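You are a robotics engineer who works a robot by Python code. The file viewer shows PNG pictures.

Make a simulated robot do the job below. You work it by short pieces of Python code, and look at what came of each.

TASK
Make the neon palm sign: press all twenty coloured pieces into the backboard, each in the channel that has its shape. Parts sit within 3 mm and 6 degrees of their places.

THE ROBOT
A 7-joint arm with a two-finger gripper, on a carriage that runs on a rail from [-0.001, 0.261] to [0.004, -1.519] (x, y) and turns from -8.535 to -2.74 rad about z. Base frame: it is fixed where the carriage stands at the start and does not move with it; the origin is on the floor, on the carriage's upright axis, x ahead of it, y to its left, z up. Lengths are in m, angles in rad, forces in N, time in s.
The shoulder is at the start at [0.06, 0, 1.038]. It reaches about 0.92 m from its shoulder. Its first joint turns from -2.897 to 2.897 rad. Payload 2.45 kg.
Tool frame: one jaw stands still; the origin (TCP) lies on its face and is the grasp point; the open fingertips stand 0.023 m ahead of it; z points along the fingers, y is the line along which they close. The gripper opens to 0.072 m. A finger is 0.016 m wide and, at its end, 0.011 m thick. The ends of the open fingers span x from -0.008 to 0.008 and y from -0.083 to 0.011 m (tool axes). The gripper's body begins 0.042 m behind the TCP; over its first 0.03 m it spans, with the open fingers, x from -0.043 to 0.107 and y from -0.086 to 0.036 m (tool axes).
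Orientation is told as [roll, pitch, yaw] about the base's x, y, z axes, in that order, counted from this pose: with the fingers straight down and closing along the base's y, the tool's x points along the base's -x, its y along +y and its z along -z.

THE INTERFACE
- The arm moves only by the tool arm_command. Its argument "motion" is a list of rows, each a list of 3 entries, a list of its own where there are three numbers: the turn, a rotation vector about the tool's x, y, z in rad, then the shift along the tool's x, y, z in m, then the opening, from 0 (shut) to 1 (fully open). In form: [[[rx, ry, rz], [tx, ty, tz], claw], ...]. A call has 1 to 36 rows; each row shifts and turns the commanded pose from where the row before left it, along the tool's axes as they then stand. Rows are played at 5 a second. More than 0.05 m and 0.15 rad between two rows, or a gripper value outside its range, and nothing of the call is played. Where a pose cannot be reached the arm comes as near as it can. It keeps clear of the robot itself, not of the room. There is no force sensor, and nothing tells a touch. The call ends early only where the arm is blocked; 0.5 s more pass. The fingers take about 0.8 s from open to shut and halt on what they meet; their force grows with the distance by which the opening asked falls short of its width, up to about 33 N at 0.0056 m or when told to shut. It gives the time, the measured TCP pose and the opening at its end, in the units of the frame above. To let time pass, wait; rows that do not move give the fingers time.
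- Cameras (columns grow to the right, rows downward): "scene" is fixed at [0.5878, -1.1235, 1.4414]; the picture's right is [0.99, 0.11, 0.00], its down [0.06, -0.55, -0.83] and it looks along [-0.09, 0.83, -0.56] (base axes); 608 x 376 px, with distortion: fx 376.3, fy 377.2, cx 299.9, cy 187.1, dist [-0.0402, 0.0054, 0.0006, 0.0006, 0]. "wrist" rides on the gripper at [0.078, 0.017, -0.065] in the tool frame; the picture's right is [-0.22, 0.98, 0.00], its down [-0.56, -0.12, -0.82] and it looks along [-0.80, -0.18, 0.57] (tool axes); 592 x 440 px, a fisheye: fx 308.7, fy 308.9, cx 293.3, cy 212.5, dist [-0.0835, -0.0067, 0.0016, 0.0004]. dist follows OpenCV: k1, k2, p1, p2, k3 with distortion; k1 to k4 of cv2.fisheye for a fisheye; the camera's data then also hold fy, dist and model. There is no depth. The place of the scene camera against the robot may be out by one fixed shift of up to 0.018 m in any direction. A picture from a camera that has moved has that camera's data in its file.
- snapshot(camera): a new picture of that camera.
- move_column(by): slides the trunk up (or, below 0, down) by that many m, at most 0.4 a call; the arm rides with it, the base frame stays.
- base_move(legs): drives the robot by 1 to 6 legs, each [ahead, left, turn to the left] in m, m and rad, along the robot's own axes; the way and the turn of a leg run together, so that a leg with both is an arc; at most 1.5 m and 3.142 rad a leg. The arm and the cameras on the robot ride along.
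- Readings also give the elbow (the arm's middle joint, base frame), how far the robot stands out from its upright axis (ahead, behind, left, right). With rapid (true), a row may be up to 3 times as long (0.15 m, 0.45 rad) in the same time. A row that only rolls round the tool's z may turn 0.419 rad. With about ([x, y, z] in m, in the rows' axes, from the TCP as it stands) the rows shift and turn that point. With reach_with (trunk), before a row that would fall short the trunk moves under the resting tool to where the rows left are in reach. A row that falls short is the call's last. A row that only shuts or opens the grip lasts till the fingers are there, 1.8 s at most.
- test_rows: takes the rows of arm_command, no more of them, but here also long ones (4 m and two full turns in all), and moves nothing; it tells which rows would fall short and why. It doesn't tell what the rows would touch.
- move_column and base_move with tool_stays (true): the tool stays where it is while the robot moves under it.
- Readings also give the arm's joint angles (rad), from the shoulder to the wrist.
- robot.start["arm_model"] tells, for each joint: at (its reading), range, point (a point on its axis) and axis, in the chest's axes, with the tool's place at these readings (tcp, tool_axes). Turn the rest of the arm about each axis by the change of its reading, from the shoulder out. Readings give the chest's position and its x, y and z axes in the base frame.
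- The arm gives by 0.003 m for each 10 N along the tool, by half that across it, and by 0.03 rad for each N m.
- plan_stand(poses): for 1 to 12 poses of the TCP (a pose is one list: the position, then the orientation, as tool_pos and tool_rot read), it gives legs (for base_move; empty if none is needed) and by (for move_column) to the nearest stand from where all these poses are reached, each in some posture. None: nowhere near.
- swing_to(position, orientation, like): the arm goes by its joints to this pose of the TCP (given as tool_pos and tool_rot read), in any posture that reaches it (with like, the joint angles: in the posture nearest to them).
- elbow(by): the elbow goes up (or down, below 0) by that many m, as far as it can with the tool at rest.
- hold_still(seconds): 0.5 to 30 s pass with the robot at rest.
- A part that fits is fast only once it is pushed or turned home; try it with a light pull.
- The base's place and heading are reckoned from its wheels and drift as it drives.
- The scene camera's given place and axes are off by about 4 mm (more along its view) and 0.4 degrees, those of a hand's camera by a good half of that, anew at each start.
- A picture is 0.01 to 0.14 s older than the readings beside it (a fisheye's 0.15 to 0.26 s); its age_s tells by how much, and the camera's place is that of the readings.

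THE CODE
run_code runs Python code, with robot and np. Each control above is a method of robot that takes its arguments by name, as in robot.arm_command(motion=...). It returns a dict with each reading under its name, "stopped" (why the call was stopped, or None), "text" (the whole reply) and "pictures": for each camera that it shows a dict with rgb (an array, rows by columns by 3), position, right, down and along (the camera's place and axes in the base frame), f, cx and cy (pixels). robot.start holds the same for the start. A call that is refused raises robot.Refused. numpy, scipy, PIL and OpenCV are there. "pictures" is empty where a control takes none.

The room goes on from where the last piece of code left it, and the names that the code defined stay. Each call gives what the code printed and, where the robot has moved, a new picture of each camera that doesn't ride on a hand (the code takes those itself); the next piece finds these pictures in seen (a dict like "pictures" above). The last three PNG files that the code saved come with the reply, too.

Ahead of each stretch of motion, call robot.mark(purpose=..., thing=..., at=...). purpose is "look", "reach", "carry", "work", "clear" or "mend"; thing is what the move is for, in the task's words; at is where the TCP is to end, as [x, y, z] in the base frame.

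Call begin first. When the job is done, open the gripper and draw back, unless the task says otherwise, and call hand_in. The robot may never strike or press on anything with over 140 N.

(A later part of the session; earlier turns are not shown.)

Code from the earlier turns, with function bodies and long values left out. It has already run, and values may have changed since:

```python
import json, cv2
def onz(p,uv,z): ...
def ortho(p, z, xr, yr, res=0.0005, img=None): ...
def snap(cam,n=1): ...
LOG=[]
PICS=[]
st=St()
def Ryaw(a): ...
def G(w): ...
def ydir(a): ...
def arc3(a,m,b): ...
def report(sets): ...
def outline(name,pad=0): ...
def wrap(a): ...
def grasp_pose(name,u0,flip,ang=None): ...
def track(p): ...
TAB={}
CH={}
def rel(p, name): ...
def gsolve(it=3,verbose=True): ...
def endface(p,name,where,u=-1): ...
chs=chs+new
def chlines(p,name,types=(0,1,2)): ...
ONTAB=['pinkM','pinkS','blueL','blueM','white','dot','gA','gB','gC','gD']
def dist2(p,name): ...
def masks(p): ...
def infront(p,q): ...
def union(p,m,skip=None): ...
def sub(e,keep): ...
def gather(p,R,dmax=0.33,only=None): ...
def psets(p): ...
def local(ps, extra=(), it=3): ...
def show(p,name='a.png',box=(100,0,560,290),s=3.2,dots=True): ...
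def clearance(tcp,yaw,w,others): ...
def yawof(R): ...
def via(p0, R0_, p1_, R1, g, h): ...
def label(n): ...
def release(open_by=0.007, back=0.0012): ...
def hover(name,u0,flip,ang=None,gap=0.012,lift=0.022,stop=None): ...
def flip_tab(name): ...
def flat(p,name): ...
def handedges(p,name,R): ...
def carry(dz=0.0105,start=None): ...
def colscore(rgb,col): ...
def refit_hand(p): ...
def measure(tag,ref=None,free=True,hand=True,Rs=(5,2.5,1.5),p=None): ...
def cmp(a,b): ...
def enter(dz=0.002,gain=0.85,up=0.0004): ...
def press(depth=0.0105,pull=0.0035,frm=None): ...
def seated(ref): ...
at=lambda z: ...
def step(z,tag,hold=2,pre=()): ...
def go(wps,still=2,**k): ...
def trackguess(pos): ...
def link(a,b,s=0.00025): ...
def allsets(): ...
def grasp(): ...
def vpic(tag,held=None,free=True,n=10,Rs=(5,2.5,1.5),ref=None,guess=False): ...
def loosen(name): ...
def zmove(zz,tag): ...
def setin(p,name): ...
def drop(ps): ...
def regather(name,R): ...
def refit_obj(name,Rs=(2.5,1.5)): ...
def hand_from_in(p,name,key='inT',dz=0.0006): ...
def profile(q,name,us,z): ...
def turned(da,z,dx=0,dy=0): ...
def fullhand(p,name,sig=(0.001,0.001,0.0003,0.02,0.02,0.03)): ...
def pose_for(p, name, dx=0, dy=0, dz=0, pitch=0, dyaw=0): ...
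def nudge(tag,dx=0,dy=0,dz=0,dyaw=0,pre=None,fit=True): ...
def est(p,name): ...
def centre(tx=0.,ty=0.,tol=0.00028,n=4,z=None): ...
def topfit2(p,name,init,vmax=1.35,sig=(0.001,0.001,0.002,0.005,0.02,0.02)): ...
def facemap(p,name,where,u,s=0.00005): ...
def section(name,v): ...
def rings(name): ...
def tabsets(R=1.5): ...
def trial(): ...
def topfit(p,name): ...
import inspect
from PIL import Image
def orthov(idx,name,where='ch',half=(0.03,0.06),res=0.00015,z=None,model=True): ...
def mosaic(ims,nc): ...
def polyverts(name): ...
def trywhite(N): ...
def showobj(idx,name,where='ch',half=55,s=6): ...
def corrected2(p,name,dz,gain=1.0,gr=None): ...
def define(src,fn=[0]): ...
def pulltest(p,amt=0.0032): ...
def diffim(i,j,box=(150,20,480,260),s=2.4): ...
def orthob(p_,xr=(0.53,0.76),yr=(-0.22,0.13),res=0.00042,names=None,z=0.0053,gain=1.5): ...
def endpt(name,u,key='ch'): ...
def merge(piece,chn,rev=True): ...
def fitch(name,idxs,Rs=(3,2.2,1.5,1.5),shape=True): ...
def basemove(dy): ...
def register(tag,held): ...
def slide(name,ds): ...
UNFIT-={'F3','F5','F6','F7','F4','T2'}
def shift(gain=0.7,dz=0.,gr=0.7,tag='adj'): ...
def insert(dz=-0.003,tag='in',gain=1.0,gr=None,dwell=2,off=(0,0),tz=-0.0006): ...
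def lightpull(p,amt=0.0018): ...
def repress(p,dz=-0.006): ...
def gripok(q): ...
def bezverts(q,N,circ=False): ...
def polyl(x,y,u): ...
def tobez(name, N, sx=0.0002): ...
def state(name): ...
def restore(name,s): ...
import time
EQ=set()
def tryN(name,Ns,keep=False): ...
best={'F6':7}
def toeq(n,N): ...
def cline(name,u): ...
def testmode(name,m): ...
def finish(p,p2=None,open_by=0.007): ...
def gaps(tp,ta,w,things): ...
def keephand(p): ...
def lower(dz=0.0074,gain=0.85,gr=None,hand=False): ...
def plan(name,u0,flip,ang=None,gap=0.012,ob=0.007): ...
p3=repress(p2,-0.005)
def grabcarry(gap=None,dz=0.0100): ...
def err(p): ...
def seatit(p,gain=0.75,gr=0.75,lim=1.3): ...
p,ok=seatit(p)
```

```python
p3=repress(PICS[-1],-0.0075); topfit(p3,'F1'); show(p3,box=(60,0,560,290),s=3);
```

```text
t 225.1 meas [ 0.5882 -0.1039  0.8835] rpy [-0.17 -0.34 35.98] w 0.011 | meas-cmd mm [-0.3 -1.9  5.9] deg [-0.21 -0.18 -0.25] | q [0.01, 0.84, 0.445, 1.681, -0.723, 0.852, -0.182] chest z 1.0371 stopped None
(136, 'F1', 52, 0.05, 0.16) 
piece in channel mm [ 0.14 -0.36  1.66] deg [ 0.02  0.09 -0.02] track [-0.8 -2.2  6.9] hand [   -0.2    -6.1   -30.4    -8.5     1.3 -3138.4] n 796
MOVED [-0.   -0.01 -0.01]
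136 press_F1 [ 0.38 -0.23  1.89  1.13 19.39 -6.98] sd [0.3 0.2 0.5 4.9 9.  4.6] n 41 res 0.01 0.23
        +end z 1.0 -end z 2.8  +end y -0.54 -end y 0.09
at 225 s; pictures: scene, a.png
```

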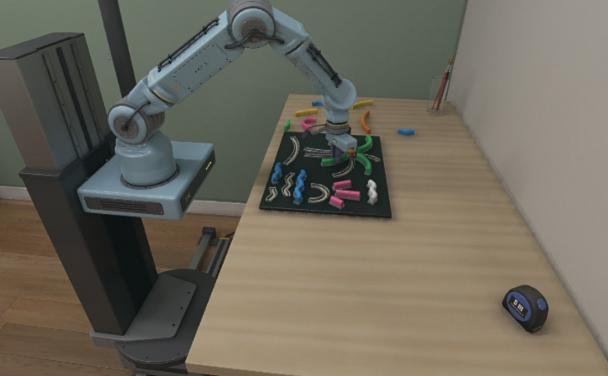

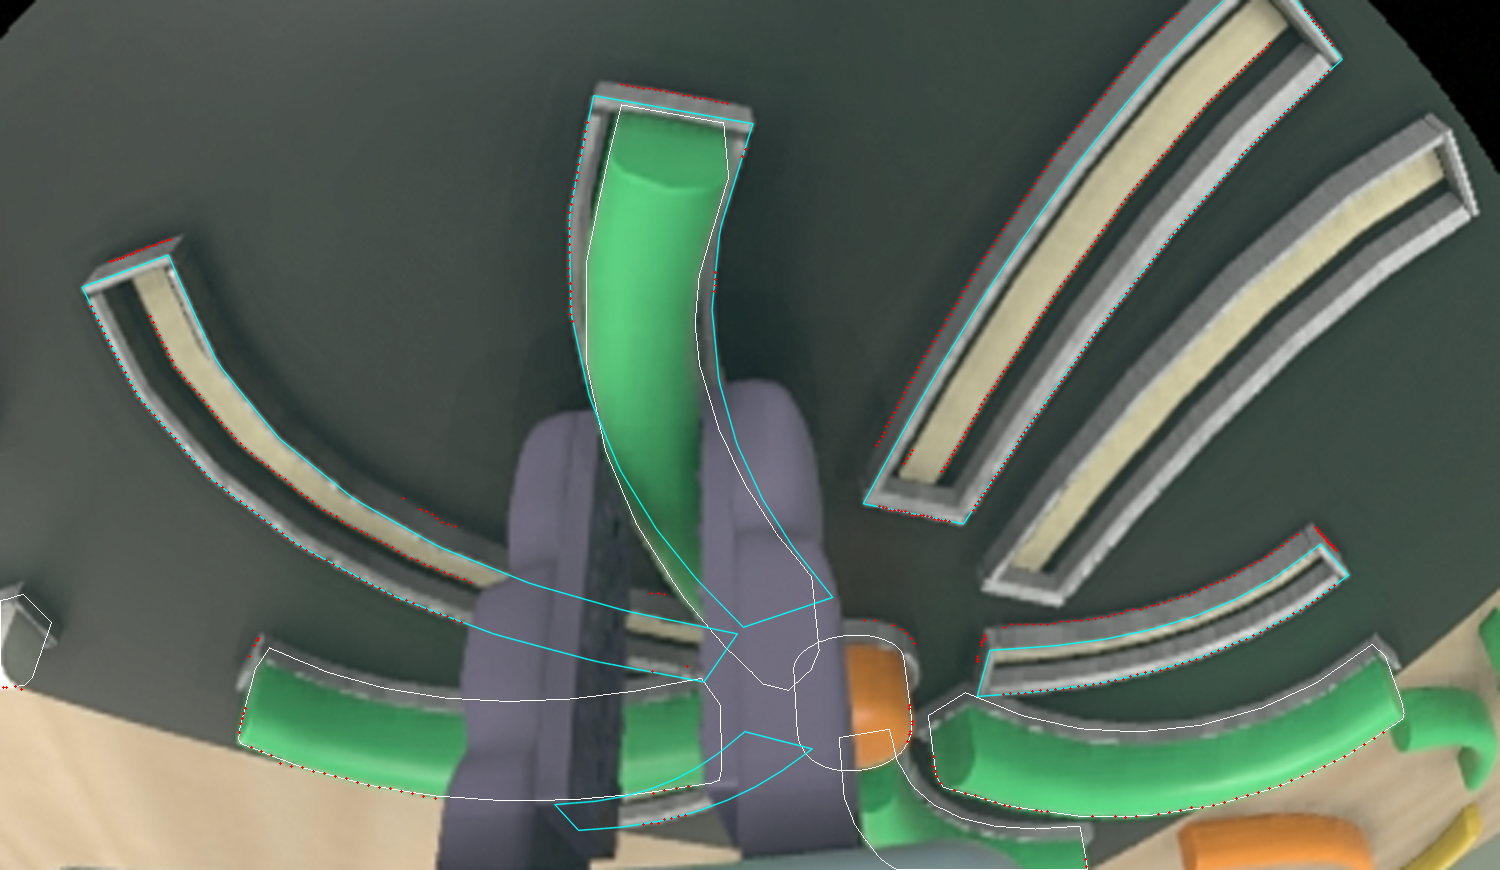

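```python
drop((134,)); finish(p3)
sc=snap('scene',16)
def orthot(p_,xr=(0.33,0.90),yr=(0.08,0.48),res=0.0006,names=(),z=0.012,gain=1.0,grid_=True):
    im=np.ascontiguousarray(ortho(asview(p_) if 'idx' in p_ else p_,V['ztab'][0]+z,xr,yr,res)); T=lambda X:np.c_[(yr[1]-X[:,1])/res,(xr[1]-X[:,0])/res]
    if grid_:
        for x in np.arange(np.ceil(xr[0]*20)/20,xr[1],0.05): v=int((xr[1]-x)/res); cv2.line(im,(0,v),(im.shape[1],v),(90,90,90),1); cv2.putText(im,'%.2f'%x,(2,v-2),0,0.4,(0,0,0))
        for y in np.arange(np.ceil(yr[0]*20)/20,yr[1],0.05): u=int((yr[1]-y)/res); cv2.line(im,(u,0),(u,im.shape[0]),(90,90,90),1); cv2.putText(im,'%.2f'%y,(u+2,12),0,0.4,(0,0,0))
    for n in names: cv2.polylines(im,[np.round(T(place2(outline(n),V['tab_'+n],0))*16).astype(np.int32)],True,(255,0,0),1,cv2.LINE_AA,4)
    return im
Image.fromarray(mosaic([orthot(PICS[104]),orthot(PICS[119]),orthot(sc)],3)).save('a.png')
```

```text
t 226.6 meas [ 0.5889 -0.102   0.8992] rpy [ 0.   -0.29 36.1 ] w 0.0192 | meas-cmd mm [ 1.1 -1.   0.1] deg [-0.11 -0.03 -0.13] | q [0.014, 0.812, 0.456, 1.679, -0.712, 0.883, -0.202] chest z 1.0371 stopped None
at 227 s; pictures: scene
```

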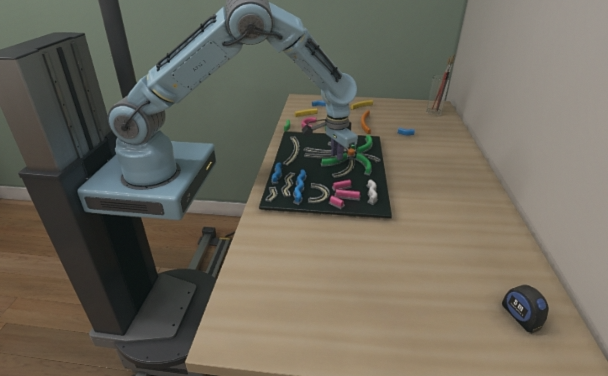

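View /workdir/runs/start0/a.png

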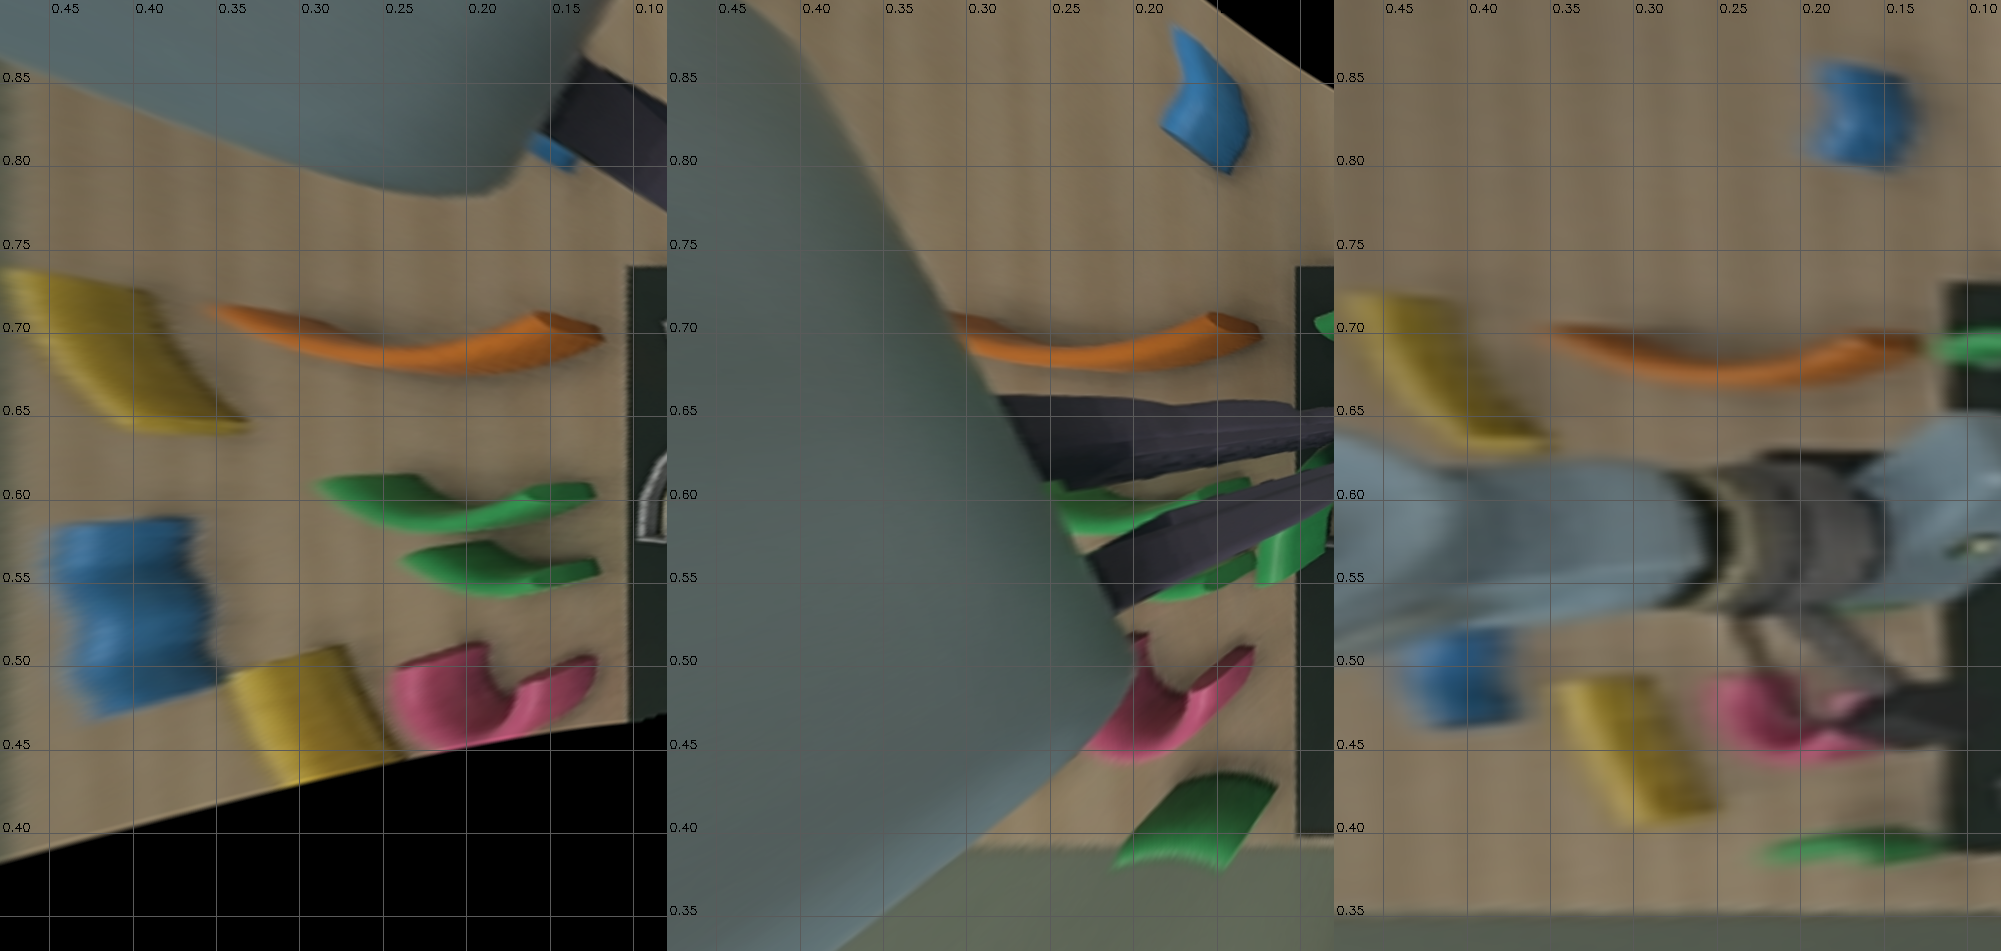

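```python
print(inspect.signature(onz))
def bp(idx,pts,z,u0=60,s=3):
    uv=np.array(pts,float)/s+[u0,0]; return np.array([np.asarray(onz(asview(PICS[idx]),x,V['zb'][0]+z)).reshape(-1)[:2] for x in uv])
A=bp(132,[(977,545),(1055,565)],0.0053).mean(0); B=bp(132,[(1408,105),(1445,183)],0.0053).mean(0); M=bp(132,[(1190,310)],0.0005)[0]
d=(B-A)/np.linalg.norm(B-A); print(A,M,B); pose,shape=arc3(A+0.0024*d,M,B-0.0024*d); print(pose,shape)
setp('sh_T1',shape,[0.01,0.2,0.1,0.03,0.012]); setp('ch_T1',pose,[0.02,0.02,0.3]); chs.append('T1')
fitch('T1',[132,133,136],Rs=(3,2,1.5)); fitch('T1',[132,133,136,104,105,108,110,119,90],Rs=(1.5,1.5))
fitch('T2',[132,133,136,104,105,108,110],Rs=(1.5,1.5))
chs.append('isl')
Image.fromarray(mosaic([orthob(PICS[i],(0.40,0.63),(-0.17,0.08),0.0004) for i in (132,119,41,46)],2)).save('a.png')
```

```text
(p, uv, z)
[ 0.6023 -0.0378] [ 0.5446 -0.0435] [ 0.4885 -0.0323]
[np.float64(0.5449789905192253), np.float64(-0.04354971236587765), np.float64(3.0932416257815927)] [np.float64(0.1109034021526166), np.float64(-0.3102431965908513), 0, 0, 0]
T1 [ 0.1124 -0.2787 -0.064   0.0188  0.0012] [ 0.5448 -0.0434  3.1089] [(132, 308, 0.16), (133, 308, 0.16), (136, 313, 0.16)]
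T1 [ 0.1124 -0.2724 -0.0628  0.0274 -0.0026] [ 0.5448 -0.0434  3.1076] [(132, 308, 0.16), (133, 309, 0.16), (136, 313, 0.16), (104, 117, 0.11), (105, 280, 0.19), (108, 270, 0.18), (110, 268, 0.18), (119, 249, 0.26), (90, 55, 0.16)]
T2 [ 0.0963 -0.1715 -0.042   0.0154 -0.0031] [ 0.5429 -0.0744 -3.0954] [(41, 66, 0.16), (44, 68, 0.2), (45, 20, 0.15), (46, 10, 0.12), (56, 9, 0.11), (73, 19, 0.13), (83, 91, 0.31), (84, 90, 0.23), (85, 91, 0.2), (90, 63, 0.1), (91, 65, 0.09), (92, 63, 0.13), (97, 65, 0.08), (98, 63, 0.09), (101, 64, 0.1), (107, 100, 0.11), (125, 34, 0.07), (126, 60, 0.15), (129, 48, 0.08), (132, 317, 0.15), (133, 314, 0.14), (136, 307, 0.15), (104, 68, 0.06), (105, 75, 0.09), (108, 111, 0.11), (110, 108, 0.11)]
at 227 s; pictures: a.png
```

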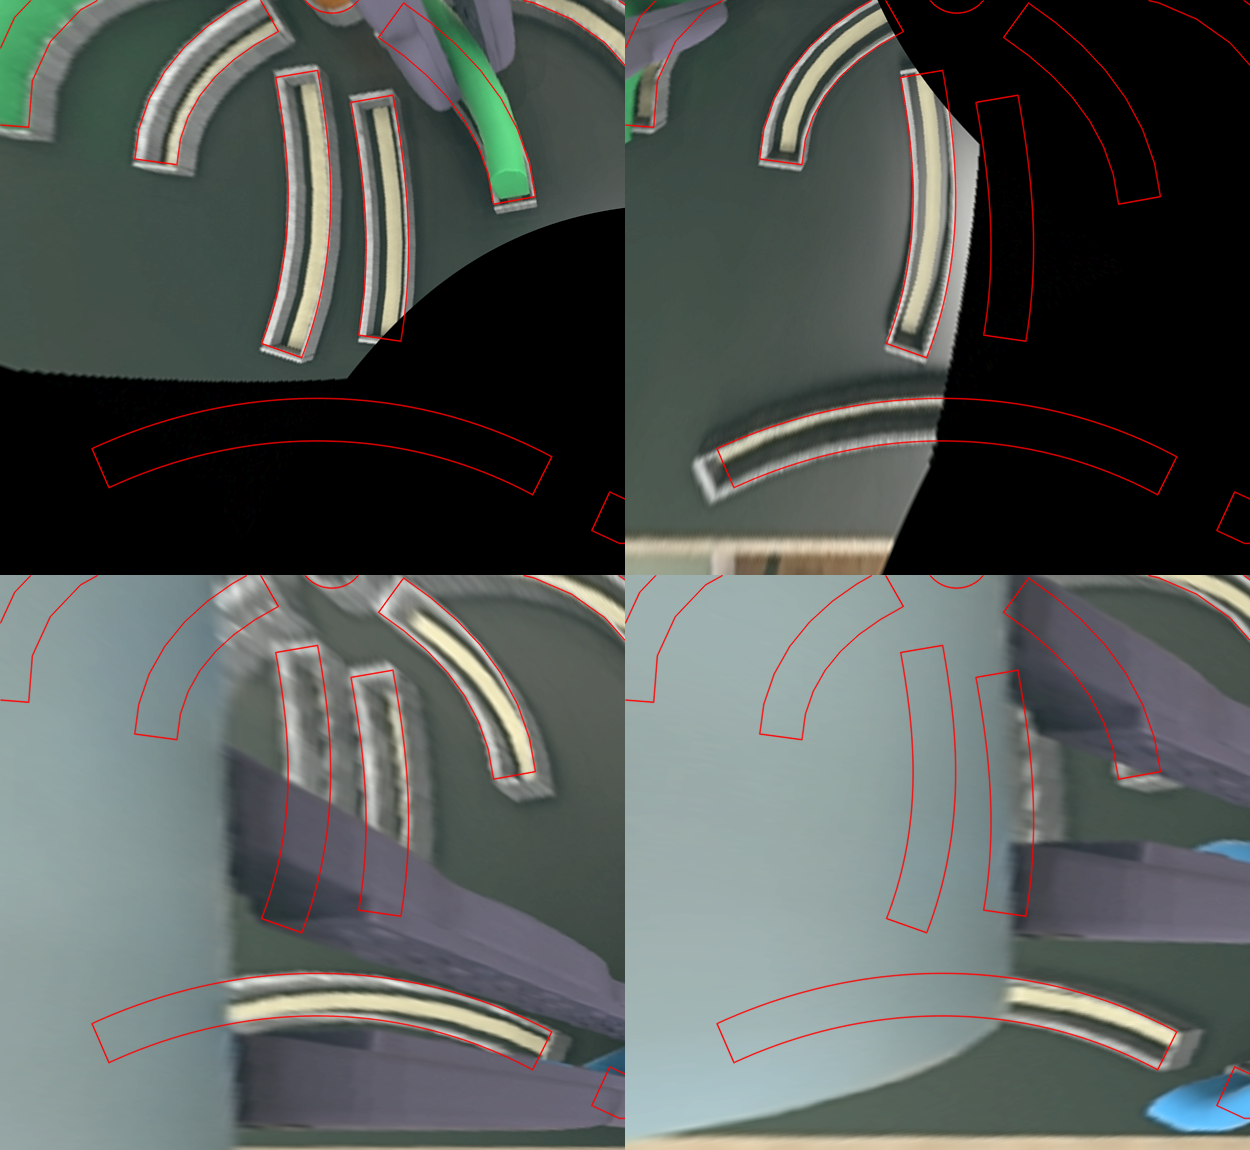

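```python
setp('sh_isl',[0.190,-0.478,0,0,0],[0.01,0.2,0.03,0.03,0.012]); setp('ch_isl',[0.4623,-0.0452,-1.5655],[0.02,0.02,0.3])
fitch('isl',[41,44,45,46,119,120,121],Rs=(2,1.5,1.5))
for n,Ns in (('T1',(3,4,5,6,7,8)),('T2',(3,4,5,6,7,8)),('isl',(6,7,8,9,10,12))):
    s0=state(n); print(n,'smooth',refit_obj(n,(1.5,))); res=[]
    for N in Ns:
        restore(n,s0); EQ.discard(n); toeq(n,N); V['sh_'+n][5:]=0; PRI['sh_'+n][1][5:]=1e-9; r=refit_obj(n,(1.8,1.5)); print(' ',N,r,V['sh_'+n].round(4)); res.append((r[2],N))
    restore(n,s0); EQ.discard(n); best[n]=min(res)[1]
print(best)
```

```text
isl [ 0.1913 -0.4933 -0.0058  0.0126 -0.0006] [ 0.4622 -0.0443 -1.5569] [(41, 109, 0.23), (44, 92, 0.29), (45, 85, 0.27), (46, 57, 0.14), (119, 56, 0.1), (120, 56, 0.1), (121, 55, 0.13)]
T1 smooth (2169, np.float64(0.179), np.float64(0.197))
  3 (2156, np.float64(0.368), np.float64(0.421)) [ 0.1124 -0.2723 -0.0676  0.0429 -0.0021  0.      0.    ]
  4 (2163, np.float64(0.282), np.float64(0.315)) [ 0.1124 -0.2799 -0.0646  0.0158 -0.0027  0.      0.    ]
  5 (2165, np.float64(0.09), np.float64(0.134)) [ 0.1124 -0.2805 -0.0638  0.0155 -0.0036  0.      0.    ]
  6 (2164, np.float64(0.204), np.float64(0.23)) [ 0.1124 -0.2807 -0.0627  0.0134 -0.0039  0.      0.    ]
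  7 (2167, np.float64(0.179), np.float64(0.205)) [ 0.1124 -0.2725 -0.06    0.0286  0.0007  0.      0.    ]
  8 (2165, np.float64(0.179), np.float64(0.2)) [ 0.1124 -0.2719 -0.0611  0.0295 -0.0013  0.      0.    ]
T2 smooth (2387, np.float64(0.117), np.float64(0.151))
  3 (2366, np.float64(0.197), np.float64(0.254)) [ 0.0962 -0.1716 -0.0424  0.0165 -0.003   0.      0.    ]
  4 (2382, np.float64(0.157), np.float64(0.188)) [ 0.0963 -0.1713 -0.0405  0.0167 -0.0031  0.      0.    ]
  5 (2383, np.float64(0.092), np.float64(0.137)) [ 0.0963 -0.1766 -0.041   0.0065 -0.0006  0.      0.    ]
  6 (2380, np.float64(0.126), np.float64(0.157)) [ 0.0963 -0.1762 -0.0414  0.007  -0.0005  0.      0.    ]
  7 (2379, np.float64(0.12), np.float64(0.156)) [ 0.0963 -0.1726 -0.0406  0.0139 -0.0004  0.      0.    ]
  8 (2382, np.float64(0.12), np.float64(0.153)) [ 0.0963 -0.1715 -0.0408  0.0158 -0.0022  0.      0.    ]
isl smooth (511, np.float64(0.169), np.float64(0.218))
  6 (516, np.float64(0.248), np.float64(0.298)) [ 0.1918 -0.4829  0.0031  0.0324  0.0014  0.      0.    ]
  7 (512, np.float64(0.215), np.float64(0.257)) [ 0.1917 -0.4924 -0.0011  0.0141 -0.0003  0.      0.    ]
  8 (515, np.float64(0.14), np.float64(0.202)) [ 0.1916 -0.4939 -0.0037  0.0125 -0.0019  0.      0.    ]
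  9 (512, np.float64(0.179), np.float64(0.24)) [ 0.1915 -0.4955 -0.0054  0.0097 -0.0026  0.      0.    ]
  10 (514, np.float64(0.182), np.float64(0.246)) [ 0.1915 -0.4932 -0.0062  0.0136 -0.0024  0.      0.    ]
  12 (511, np.float64(0.171), np.float64(0.229)) [ 0.1914 -0.4919 -0.007   0.0159 -0.0022  0.      0.    ]
{'F6': 7, 'F5': 7, 'F3': 7, 'F1': 7, 'F2': 7, 'F4': 7, 'F7': 7, 'sun': 12, 'T1': 5, 'T2': 5, 'isl': 8}
at 227 s; pictures: none, as the robot has not moved
```

```python
for n in ('T1','T2','isl'):
    toeq(n,best[n]); PRI['sh_'+n][1][5:]=1e-9
    if n=='isl': PRI['sh_'+n][0][[2,4]]=0; PRI['sh_'+n][1][[2,4]]=0.002
    print(n,refit_obj(n,(1.8,1.5)),V['sh_'+n].round(4),V['ch_'+n])
UNFIT.clear()
print({n:COL.get(n) for n in ('F2','F4','F7','sun','isl','T1','T2','blueX','blueS')})
s=open('vis.py').read(); i=s.find('def colscore'); print(s[i:i+700])
def cmask(p_,col):
    h=cv2.cvtColor(p_['rgb'],cv2.COLOR_RGB2HSV).astype(int); H,S,Vv=h[...,0],h[...,1],h[...,2]
    lo,hi,sm={'green':(55,85,90),'blue':(95,112,110),'pink':(158,178,90),'orange':(5,17,150),'yellow':(19,32,140)}[col]
    return (H>=lo)&(H<=hi)&(S>sm)&(Vv>35)
from scipy.optimize import minimize
def silfit(name,init,idxs,verbose=True):
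    data=[]
    V['tab_'+name]=np.array(init,float)
    for i in idxs:
        p_=PICS[i]
        if not infront(p_,V['tab_'+name]): continue
        m0=fullmask(piece_polys(p_,name,'tab')[0],0)
        if m0.sum()<30: continue
        roi=ndi.binary_dilation(m0,iterations=6)&~p_['gm']&(p_['rgb'].sum(2)>25)
        if p_.get('held'): roi&=~fullmask(piece_polys(p_,p_['held'],'hand')[0],2)
        if (roi&m0).sum()>30: data.append((p_,roi,cmask(p_,COL[name])))
    def f(z):
        V['tab_'+name]=np.array(init)+z*[0.01,0.01,0.15]; I=U=0
        for p_,roi,cm in data:
            m=fullmask(piece_polys(p_,name,'tab')[0],0); I+=(m&cm&roi).sum(); U+=((m&~p_['gm']&(p_['rgb'].sum(2)>25))|(cm&roi)).sum()
        return 1-I/max(U,1)
    r=minimize(f,np.zeros(3),method='Nelder-Mead',options=dict(initial_simplex=np.vstack([np.zeros(3),np.eye(3)]),maxfev=70,xatol=0.02,fatol=0.002)); f(r.x)
    if verbose: print(name,'IoU %.2f'%(1-r.fun),V['tab_'+name].round(4),[d[0]['idx'] for d in data])
    return 1-r.fun,V['tab_'+name].copy()
t0=time.time()
R_={}
for n,init in (('isl',(0.683,0.222,1.52)),('F2',(0.586,0.19,1.57)),('F7',(0.55,0.165,-1.6)),('F4',(0.415,0.155,-1.3)),('sun',(0.462,0.165,1.52))):
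    R_[n]=silfit(n,init,(104,105,113,119)); R_[n]=silfit(n,R_[n][1],(104,105,113,119))
print(time.time()-t0)
```

```text
T1 (2165, np.float64(0.09), np.float64(0.134)) [ 0.1124 -0.2805 -0.0638  0.0155 -0.0036  0.      0.    ] [ 0.5448 -0.0437  3.1097]
T2 (2383, np.float64(0.092), np.float64(0.137)) [ 0.0963 -0.1766 -0.041   0.0065 -0.0006  0.      0.    ] [ 0.543  -0.0746 -3.094 ]
isl (515, np.float64(0.138), np.float64(0.202)) [ 0.1916 -0.4952 -0.0001  0.0108  0.      0.      0.    ] [ 0.4625 -0.0443 -1.5581]
{'F2': 'green', 'F4': 'green', 'F7': 'green', 'sun': 'pink', 'isl': 'orange', 'T1': 'yellow', 'T2': 'yellow', 'blueX': 'blue', 'blueS': 'blue'}
(rgb, col)
        ex=np.array([[u,v,1] for u in (-1,1) for v in
isl IoU 0.86 [0.686  0.2369 1.5342] [104, 105, 113, 119]
isl IoU 0.87 [0.6859 0.2368 1.5328] [104, 105, 113, 119]
F2 IoU 0.80 [0.5855 0.2108 1.5742] [104, 105, 113, 119]
F2 IoU 0.84 [0.5855 0.2108 1.5743] [104, 105, 113, 119]
F7 IoU 0.83 [ 0.5501  0.1846 -1.7464] [104, 105, 113, 119]
F7 IoU 0.87 [ 0.5501  0.1846 -1.7464] [104, 105, 113, 119]
F4 IoU 0.88 [ 0.4048  0.1652 -1.4675] [119]
F4 IoU 0.88 [ 0.4048  0.1652 -1.4675] [119]
sun IoU 0.84 [0.4559 0.1927 1.4558] [104, 105, 113, 119]
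sun IoU 0.88 [0.4556 0.1935 1.4418] [104, 105, 113, 119]
17.984787225723267
at 227 s; pictures: none, as the robot has not moved
```

```python
for pos,yaw in (((0.675,0.415),0.65),((0.465,0.305),0.4)):
    for n in ('T1','T2'):
        for a in (yaw,yaw-np.pi):
            r=silfit(n,(pos[0],pos[1],a),(104,105,108,113,132),False); r=silfit(n,r[1],(104,105,108,113,132))
for n,pos,yaw in (('blueX',(0.532,0.415),0.05),('blueS',(0.83,0.158),-0.2)):
    for a in (yaw,yaw-np.pi):
        r=silfit(n,(pos[0],pos[1],a),(104,105,108,113,119,132),False); r=silfit(n,r[1],(104,105,108,113,119,132))
```

```text
T1 IoU 0.80 [0.6835 0.4176 0.7235] [104, 105, 108, 113, 132]
T1 IoU 0.78 [ 0.6922  0.4103 -2.4288] [104, 105, 108, 113, 132]
T2 IoU 0.79 [0.6841 0.4105 0.599 ] [104, 105, 108, 113, 132]
T2 IoU 0.78 [ 0.6888  0.407  -2.5672] [104, 105, 108, 113, 132]
T1 IoU 0.84 [0.4497 0.2936 0.5209] [104, 105, 108, 113]
T1 IoU 0.84 [ 0.451   0.2906 -2.7173] [104, 105, 108, 113]
T2 IoU 0.84 [0.4568 0.2971 0.5129] [104, 105, 108, 113]
T2 IoU 0.84 [ 0.458   0.2942 -2.693 ] [104, 105, 108, 113]
blueX IoU 0.75 [0.5324 0.4096 0.3301] [104, 105, 108, 113, 132]
blueX IoU 0.76 [ 0.5293  0.415  -2.9343] [104, 105, 108, 113, 132]
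blueS IoU 0.73 [ 0.8421  0.1611 -0.1922] [113, 119]
blueS IoU 0.89 [ 0.8421  0.16   -3.122 ] [113, 119]
at 227 s; pictures: none, as the robot has not moved
```

```python
LEFT={'isl':R_['isl'][1],'F2':R_['F2'][1],'F7':R_['F7'][1],'F4':R_['F4'][1],'sun':R_['sun'][1],'T1':(0.6835,0.4176,0.7235),'T2':(0.4568,0.2971,0.5129),'blueX':(0.5293,0.415,-2.9343),'blueS':(0.8421,0.16,-3.122)}
for n,q_ in LEFT.items(): setp('tab_'+n,q_,[0.02,0.02,0.3]); ONTAB.append(n)
UNFIT|={'T1','T2','blueX'}
plan('F7',0,True); gp,ga,gw=grasp_pose('F7',0,True)
robot.mark(purpose='reach',thing=label('F7'),at=gp.round(4).tolist())
go([(st.p+[-0.005,-0.002,0.028],None,None,0.03),((gp[0],gp[1]-0.30-0.005,0.945),Ryaw(ga),G(gw+0.009))],still=0)
p0=st.p.copy(); r=basemove(0.30); st.p=p0+[-0.0008,0.2995,0]; LOG[-1]['cp']=st.p.copy()
```

```text
F7 grasp [0.5445 0.1856 0.8699] 80 w 12.1 {('F2', 'moving'): np.float64(3.2)} | place [0.6048 0.0083 0.8834] -39 {}
t 229.0 meas [ 0.5467 -0.1239  0.9442] rpy [-0.23  0.23 80.1 ] w 0.0214 | meas-cmd mm [ 2.2 -4.5 -0.8] deg [-0.26 -0.19 -0.16] | q [0.195, 0.707, 0.67, 1.84, -0.852, 0.941, -0.869] chest z 1.0381 stopped None
t 231.2 meas [0.5431 0.173  0.9446] rpy [-0.29  0.17 80.16] w 0.0214 | meas-cmd mm [-0.8  2.4 -0.4] deg [-0.22 -0.25 -0.1 ] | q [0.194, 0.707, 0.67, 1.838, -0.852, 0.941, -0.867] chest z 1.0385 stopped None
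[-0.0002 -0.2457 -0.009 ] [-0.0008  0.0443 -0.01  ]
at 231 s; pictures: scene
```

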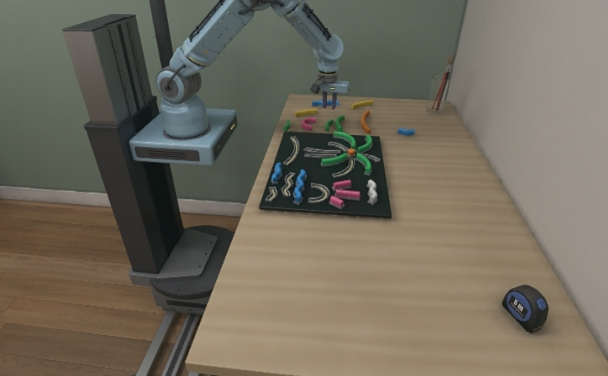

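```python
def fittab(name,idxs,Rs=(3,2,1.5),shape=False):
    for R in Rs:
        for i in idxs:
            p_=PICS[i]; TAB.pop((i,name),None)
            if name not in p_['tab']: p_['tab']=p_['tab']+(name,)
            if infront(p_,V['tab_'+name]):
                e=piece_edges(p_,name,'tab',R,union(p_,masks(p_),name))
                if e: e['wt']=0.4; TAB[(i,name)]=e
        solve([e for D in (TAB,CH) for k,e in D.items() if k[1]==name and e],['tab_'+name]+(['sh_'+name,'ch_'+name] if shape else []),3)
    print(name,V['tab_'+name].round(4),[(k[0],len(e['M']),round(float(e['res']().std()),2)) for k,e in TAB.items() if k[1]==name and e])
for i in (104,105,108,113,119,121,132): PICS[i]['tab']=tuple(dict.fromkeys(PICS[i]['tab']+tuple(LEFT)))
for n in ('isl','F2','F7','F4','sun','blueS'): fittab(n,(104,105,113,119))
p=register('way_F7',None); show(p,box=(0,0,592,320),s=2.7)
```

```text
isl [0.6848 0.2347 1.5492] [(104, 64, 0.4), (105, 38, 0.36), (113, 80, 0.45), (119, 78, 0.37)]
F2 [0.587  0.2086 1.568 ] [(104, 52, 0.32), (105, 63, 0.24), (113, 74, 0.44), (119, 22, 0.53)]
F7 [ 0.5513  0.183  -1.781 ] [(104, 42, 0.5), (105, 48, 0.36), (113, 62, 0.53), (119, 16, 0.39)]
F4 [ 0.4077  0.1634 -1.5601] [(119, 50, 0.22)]
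sun [0.4597 0.1907 1.4526] [(104, 29, 0.38), (105, 46, 0.36), (113, 26, 0.25), (119, 49, 0.33)]
blueS [ 0.8395  0.1592 -3.2536] [(113, 10, 0.24), (119, 52, 0.25)]
(137, 'isl', 70, 0.54, 0.62) (137, 'F2', 108, 0.26, 0.53) (137, 'F7', 96, 0.17, 0.38) (137, 'F4', 57, -0.1, 0.6) (137, 'sun', 120, 0.23, 0.67) (137, 'blueS', 34, 0.14, 0.48) (137, 'F6', 11, 0.54, 0.58) 
[ 0.4005 -0.7326 -3.3099] [ 0.0232 -0.0421 -0.9396 -3.2758 -1.0763 -0.5096] [ 0.5914 -7.569  -1.1052]
at 231 s; pictures: a.png
```

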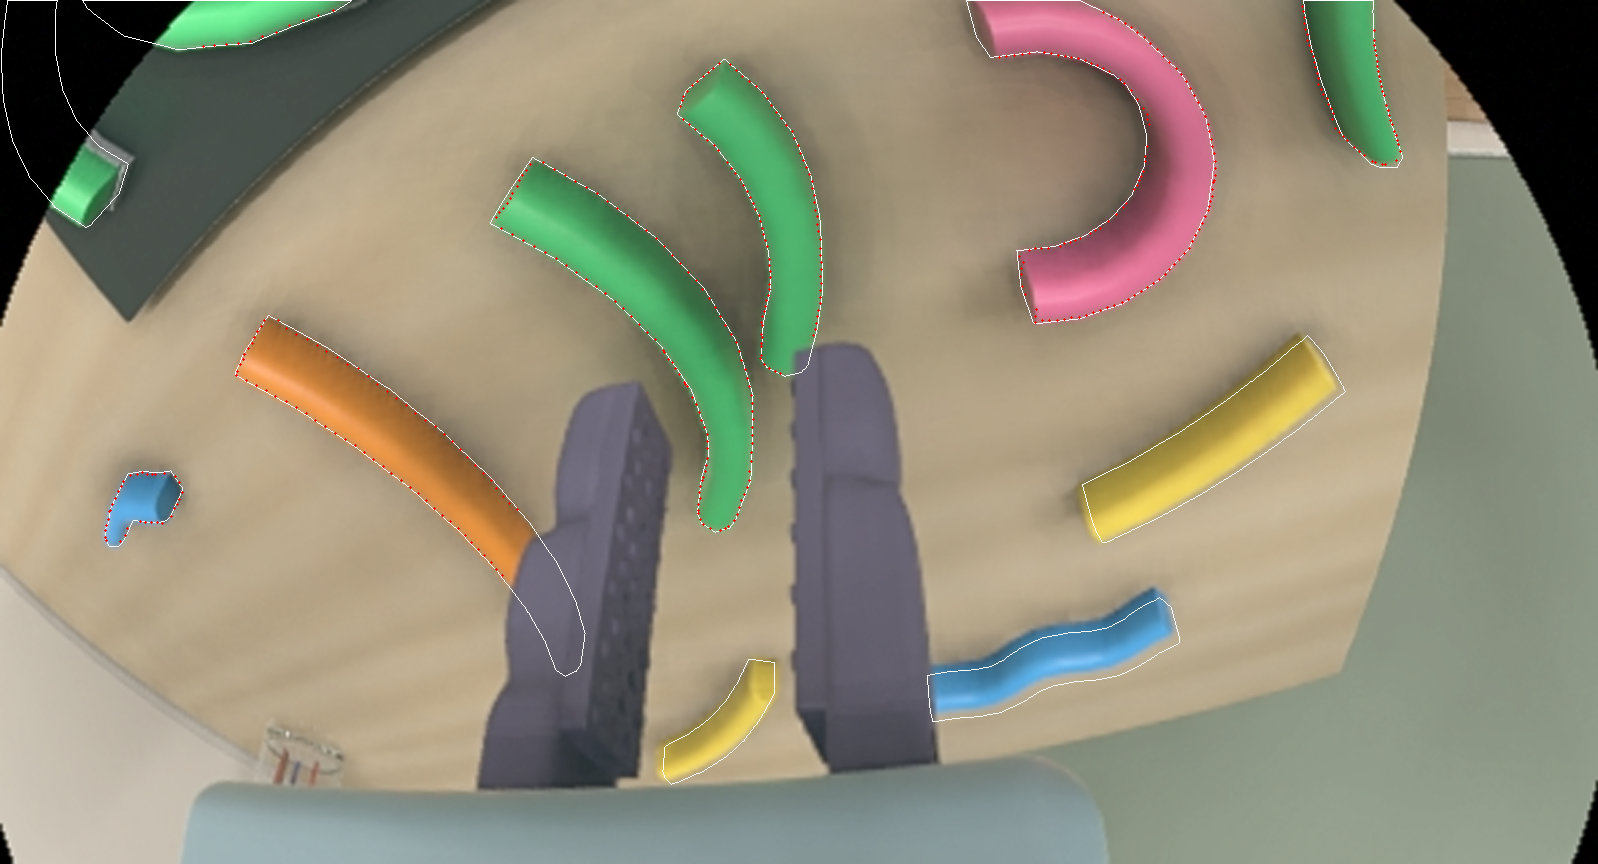

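```python
st.p[1]-=0.0035; p['cp'][1]-=0.0035; p['free']=False
V['tab_blueX'][1]-=0.008
for n in ('T1','T2','blueX'): fittab(n,(137,),Rs=(4,2.5,1.5)); fittab(n,(137,104,105,113,132),Rs=(2,1.5))
UNFIT.clear(); gsolve(3); gather(p,1.5); gsolve(2); report(psets(p)); print(V['stand3'],track(p))
BIAS=np.array([-0.0003,-0.0025,-0.0008])
define(inspect.getsource(trackguess).replace("if not L: return np.zeros(3)","if not L: return BIAS.copy()").replace(".sum(0)/(w.sum()+w0)",".sum(0)/(w.sum()+w0)+BIAS*w0/(w.sum()+w0)"))
def hover_here(name,u0,flip,gap=0.012,lift=0.022):
    gp,ga,gw=grasp_pose(name,u0,flip,None); st.cur=dict(name=name,u0=u0,flip=flip,ang=None,w=gw,gap=gap)
    t=gp+0.002*ydir(ga)+[0,0,lift]-track(PICS[-1])[0]; go([(t+[0,0,0.02],Ryaw(ga),None,0.03),(t,None,None,0.02)]); p=vpic('hover_'+name); st.cur['ph']=p
    local([p]); gather(p,1.5); local([p]); report(psets(p))
    gp,ga,gw=grasp_pose(name,u0,flip,None); R,tt=toolpose(p); print('tool - grasp',(tt-gp)@rz(ga)*1e3,'yaw',np.degrees(wrap(yawof(R)-ga)).round(2),'track',track(p)[0]*1e3)
    return p
plan('F7',0,True,gap=0.009)
p=hover_here('F7',0,True,gap=0.009); show(p,box=(60,0,560,290),s=3)
```

```text
T1 [0.6826 0.4141 0.6829] [(137, 46, 0.69)]
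T1 [0.6832 0.4142 0.671 ] [(137, 45, 0.75), (104, 42, 0.25), (105, 43, 0.22), (113, 56, 0.3), (132, 34, 0.39)]
T2 [0.4591 0.295  0.5363] [(137, 77, 0.62)]
T2 [0.4592 0.295  0.5331] [(137, 77, 0.66), (104, 20, 0.36), (105, 21, 0.25), (113, 30, 0.39)]
blueX [ 0.5317  0.4057 -2.9215] [(137, 83, 0.19)]
blueX [ 0.5316  0.4054 -2.9246] [(137, 84, 0.21), (104, 46, 0.18), (105, 53, 0.19), (113, 61, 0.25), (132, 14, 0.22)]
it 0 n 61526 mad 0.135
it 1 n 61526 mad 0.136
it 2 n 61526 mad 0.136
it 0 n 61528 mad 0.136
it 1 n 61528 mad 0.136
(137, 'isl', 69, 0.47, 0.59) (137, 'F2', 110, 0.17, 0.38) (137, 'F7', 95, 0.13, 0.26) (137, 'F4', 57, -0.19, 0.44) (137, 'sun', 123, 0.29, 0.56) (137, 'T1', 45, 0.44, 0.85) (137, 'T2', 77, 0.39, 0.73) (137, 'blueX', 84, 0.08, 0.19) (137, 'blueS', 33, 0.14, 0.44) (137, 'F6', 11, 0.01, 0.19) 
[ 0.0004 -0.0002 -0.0028] (array([ 0.0004, -0.0036, -0.0006]), array([-0.0067, -0.0051, -0.0059]))
F7 grasp [0.5458 0.185  0.8698] 78 w 12.1 {('F2', 'moving'): np.float64(6.1)} | place [0.6049 0.0085 0.8833] -39 {}
t 232.5 meas [0.5437 0.1865 0.8904] rpy [-0.11  0.23 77.69] w 0.0214 | meas-cmd mm [ 0.3 -2.4 -2. ] deg [-0.25 -0.06 -0.38] | q [0.117, 0.796, 0.595, 1.848, -0.887, 0.826, -0.719] chest z 1.0385 stopped None
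(138, 'isl', 81, -0.02, 0.22) (138, 'F2', 77, 0.1, 0.22) (138, 'F7', 96, -0.16, 0.31) (138, 'F4', 20, -0.31, 0.78) (138, 'sun', 131, 0.16, 0.47) (138, 'T2', 82, -0.06, 0.39) (138, 'blueX', 54, 0.09, 0.19) (138, 'blueS', 31, 0.02, 0.32) 
tool - grasp [ 1.5461  2.1959 21.6067] yaw 0.11 track [ 0.6324 -1.9076 -1.0414]
at 233 s; pictures: scene, a.png
```

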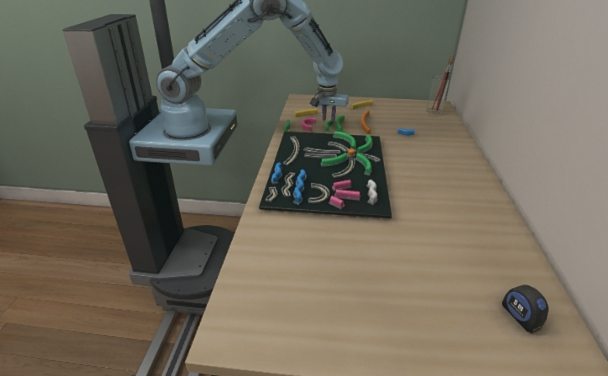

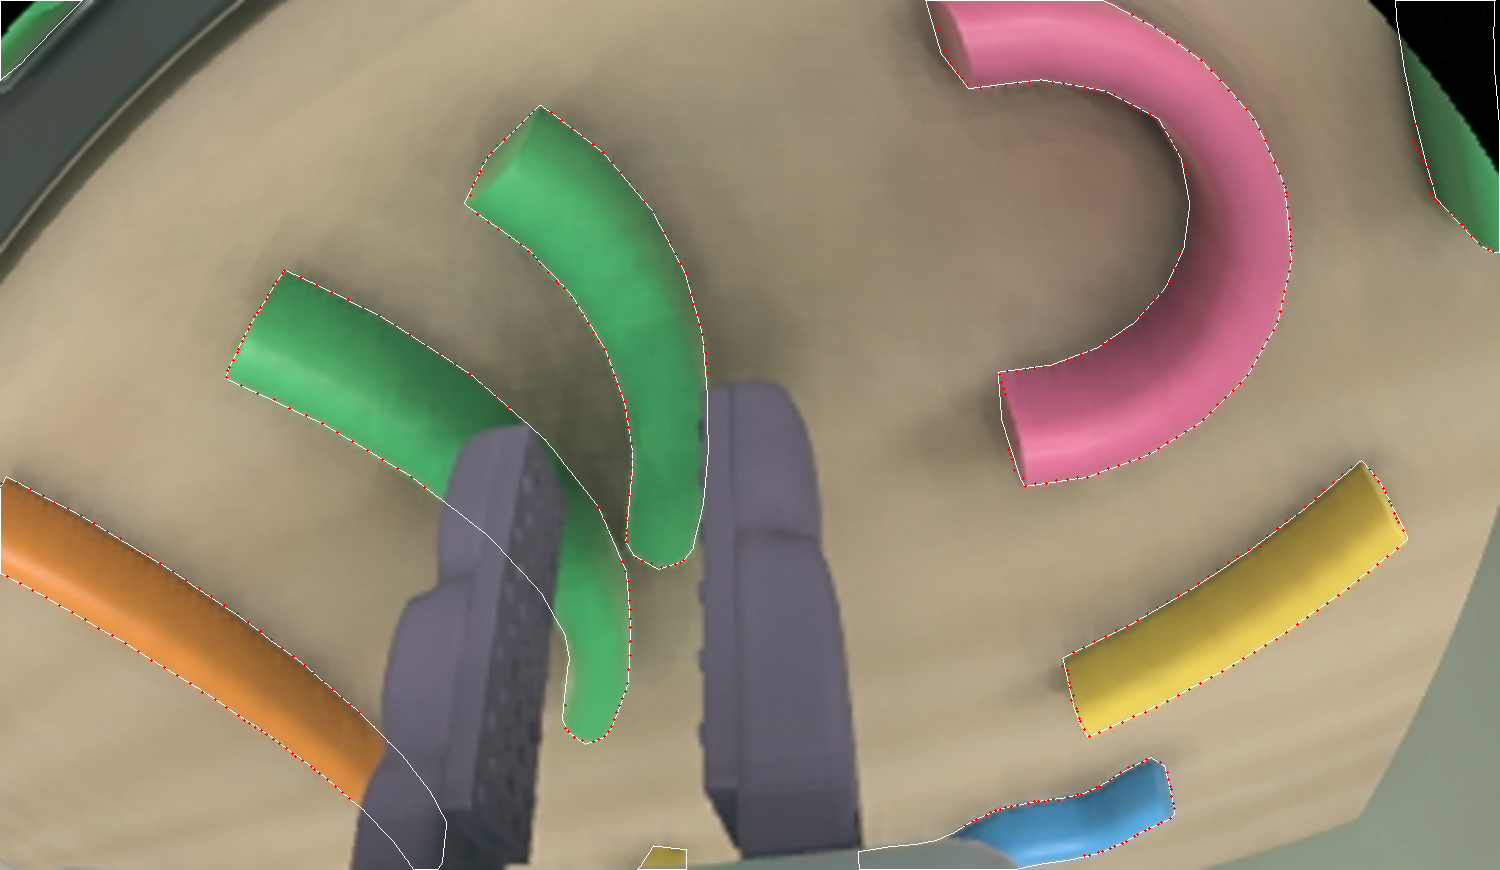

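```python
for k in [k for k in TAB if k[0]==137 and k[1] not in ('T1',)]: TAB[k]['wt']=0.1
local([p]); p=grabcarry()
```

```text
t 234.3 meas [0.5453 0.1844 0.8696] rpy [ 0.06 -0.11 77.75] w 0.0108 | meas-cmd mm [ 0.4 -3.  -1.3] deg [-0.14 -0.15 -0.2 ] | q [0.108, 0.833, 0.571, 1.85, -0.899, 0.777, -0.691] chest z 1.0385 stopped None
(139, 'isl', 84, 0.08, 0.31) (139, 'F2', 50, 0.15, 0.25) (139, 'sun', 151, -0.01, 0.4) (139, 'T2', 83, 0.08, 0.31) (139, 'blueX', 40, 0.07, 0.18) (139, 'blueS', 30, -0.0, 0.27) (139, 'flat', 4, 0.0, 0.02) (139, 'F7', 54, -0.01, 0.17) (139, 'link', 6, -0.92, 1.63) 
hand [   0.9088   -6.0428  -30.9939    3.8627   -1.0374 3130.6917] sd [0.0732 0.0919 0.063  2.3722 5.3838 3.5683] planned [   0.001    -6.1358  -31.        0.        0.     3135.8793]
t 239.3 meas [0.6041 0.0079 0.8945] rpy [  0.06  -0.34 -38.45] w 0.0108 | meas-cmd mm [ 0.  -3.6  0.2] deg [-0.05 -0.22  0.1 ] | q [0.169, 0.777, 0.169, 1.688, -0.4, 0.801, 0.55] chest z 1.0371 stopped None
in-hand change [-0.1  0.2  0.1  0.8 -0.8  4. ]
(140, 'F7', 25, 0.03, 0.09) (140, 'F7', 54, -0.06, 0.38) 
piece in channel mm [ 0.28 -0.26 10.73] deg [-0.1   0.08  0.32] track [ 0.1 -1.9 -0.3] hand [   0.8   -5.9  -30.9    4.6   -1.8 3134.9] n 793
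with the first in-hand pose [array([ 0.21, -0.09, 10.66]), array([-0.07,  0.11,  0.07])]
at 239 s; pictures: scene, a.png
```

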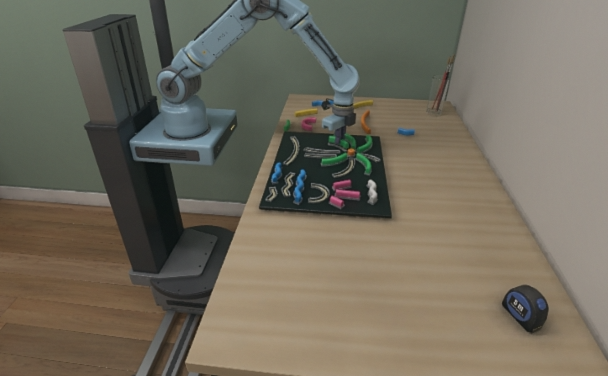

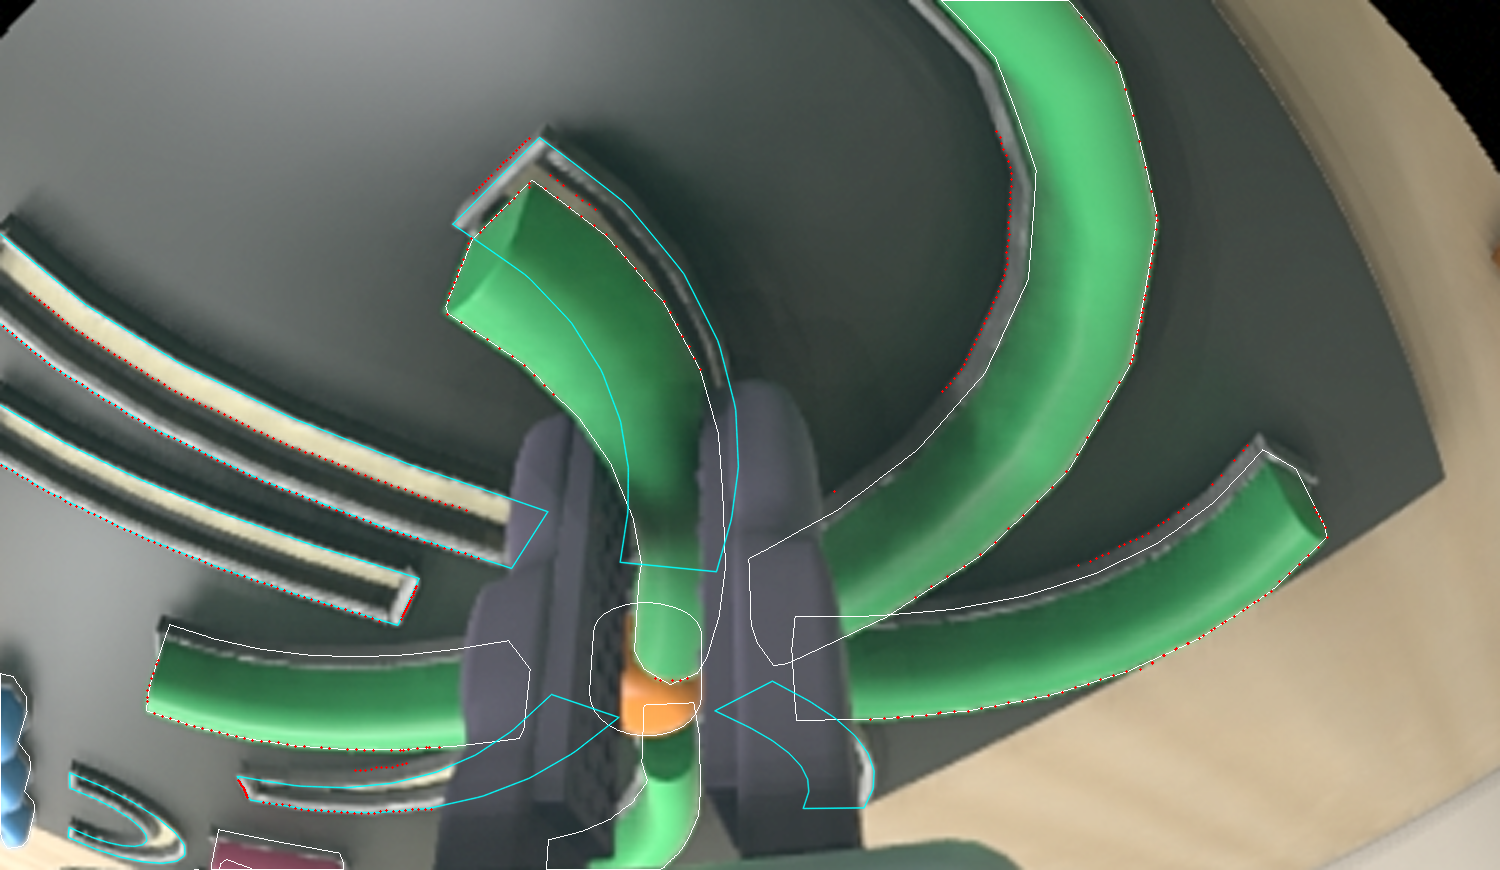

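```python
p=lower(0.0074,0.5,0.0)
p,ok=seatit(p)
```

```text
t 240.2 meas [0.6033 0.0085 0.8908] rpy [ -0.06  -0.4  -38.9 ] w 0.0108 | meas-cmd mm [-0.8 -2.8 -0.4] deg [-0.18 -0.19 -0.36] | q [0.169, 0.782, 0.166, 1.688, -0.396, 0.794, 0.557] chest z 1.0371 stopped None
(141, 'F7', 17, -0.02, 0.09) 
piece in channel mm [-0.35  0.47  7.67] deg [-0.11  0.12 -0.15] track [ 0.1 -2.7 -0.2] hand [   0.8   -5.9  -30.9    4.6   -1.8 3134.9] n 729
t 241.7 meas [0.6032 0.008  0.8847] rpy [ -0.06  -0.4  -38.9 ] w 0.0108 | meas-cmd mm [-1.  -3.8  4.4] deg [-0.18 -0.19 -0.36] | q [0.166, 0.794, 0.162, 1.688, -0.394, 0.778, 0.564] chest z 1.0372 stopped None
(142, 'F7', 20, -0.02, 0.06) 
piece in channel mm [-0.15  0.01  0.8 ] deg [-0.14  0.14 -0.16] track [ 0.2 -2.6  3.7] hand [   0.8   -5.9  -30.9    4.6   -1.8 3134.9] n 680
142 in_F7 [-0.23  0.2   0.66 -2.59  0.36 -6.15] sd [0.7 0.4 0.7 4.9 9.9 7.2] n 19 res -0.02 0.26
        +end z 0.6 -end z 0.7  +end y -0.04 -end y 0.45
t 242.6 meas [0.6033 0.0081 0.8847] rpy [ -0.06  -0.4  -38.9 ] w 0.0108 | meas-cmd mm [-0.9 -3.7 -1.7] deg [-0.18 -0.19 -0.36] | q [0.164, 0.792, 0.161, 1.689, -0.393, 0.778, 0.564] chest z 1.037 stopped None
(143, 'F7', 20, -0.0, 0.03) 
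piece in channel mm [-0.14 -0.02  0.79] deg [-0.09  0.12 -0.16] track [ 0.2 -2.6 -2.4] hand [   0.8   -5.9  -30.9    4.6   -1.8 3134.9] n 678
MOVED [ 0.   -0.02 -0.  ]
FAST
at 243 s; pictures: scene
```

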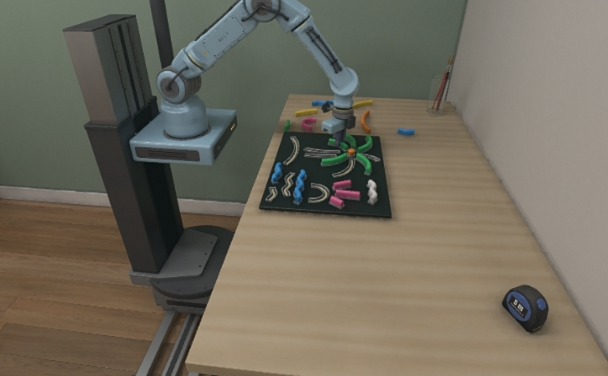

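```python
finish(p)
plan('F4',0,False); plan('F2',0,True); plan('sun',0,False)
p=hover('F4',0,False); show(p,box=(60,0,560,290),s=3)
```

```text
t 244.2 meas [0.6054 0.0077 0.9014] rpy [ -0.06  -0.4  -38.9 ] w 0.0192 | meas-cmd mm [ 0.5 -5.   2.8] deg [-0.18 -0.19 -0.36] | q [0.166, 0.77, 0.164, 1.676, -0.396, 0.822, 0.545] chest z 1.0371 stopped None
F4 grasp [0.4133 0.1631 0.8698] -90 w 12.2 {} | place [ 0.7013 -0.056   0.8833] -25 {('F3', 'moving'): np.float64(4.9)}
F2 grasp [0.5934 0.2097 0.8698] -91 w 11.7 {} | place [ 0.6283 -0.1419  0.8833] 66 {}
sun grasp [0.4531 0.1926 0.8698] 83 w 12.9 {} | place [ 0.5781 -0.2829  0.8833] -90 {('pinkL', 'fixed'): np.float64(7.8)}
t 247.2 meas [0.4156 0.1637 0.8928] rpy [  0.52  -0.34 -90.24] w 0.0233 | meas-cmd mm [ 0.7 -1.4  0.1] deg [-0.35 -0.51 -0.07] | q [-0.386, 0.522, -0.066, 2.304, -0.01, 0.36, 1.724] chest z 1.0375 stopped None
(144, 'F2', 13, -0.19, 0.35) (144, 'F4', 84, 0.08, 0.46) (144, 'sun', 121, -0.12, 0.39) (144, 'T1', 42, -0.06, 0.21) (144, 'isl', 76, 0.05, 0.21) (144, 'F6', 16, -0.34, 0.66) (144, 'F7', 10, 0.03, 0.19) 
tool - grasp [-1.6893  2.9733 22.4888] yaw 0.38 track [ 1.2244 -0.4756 -0.3696]
at 247 s; pictures: scene, a.png
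```

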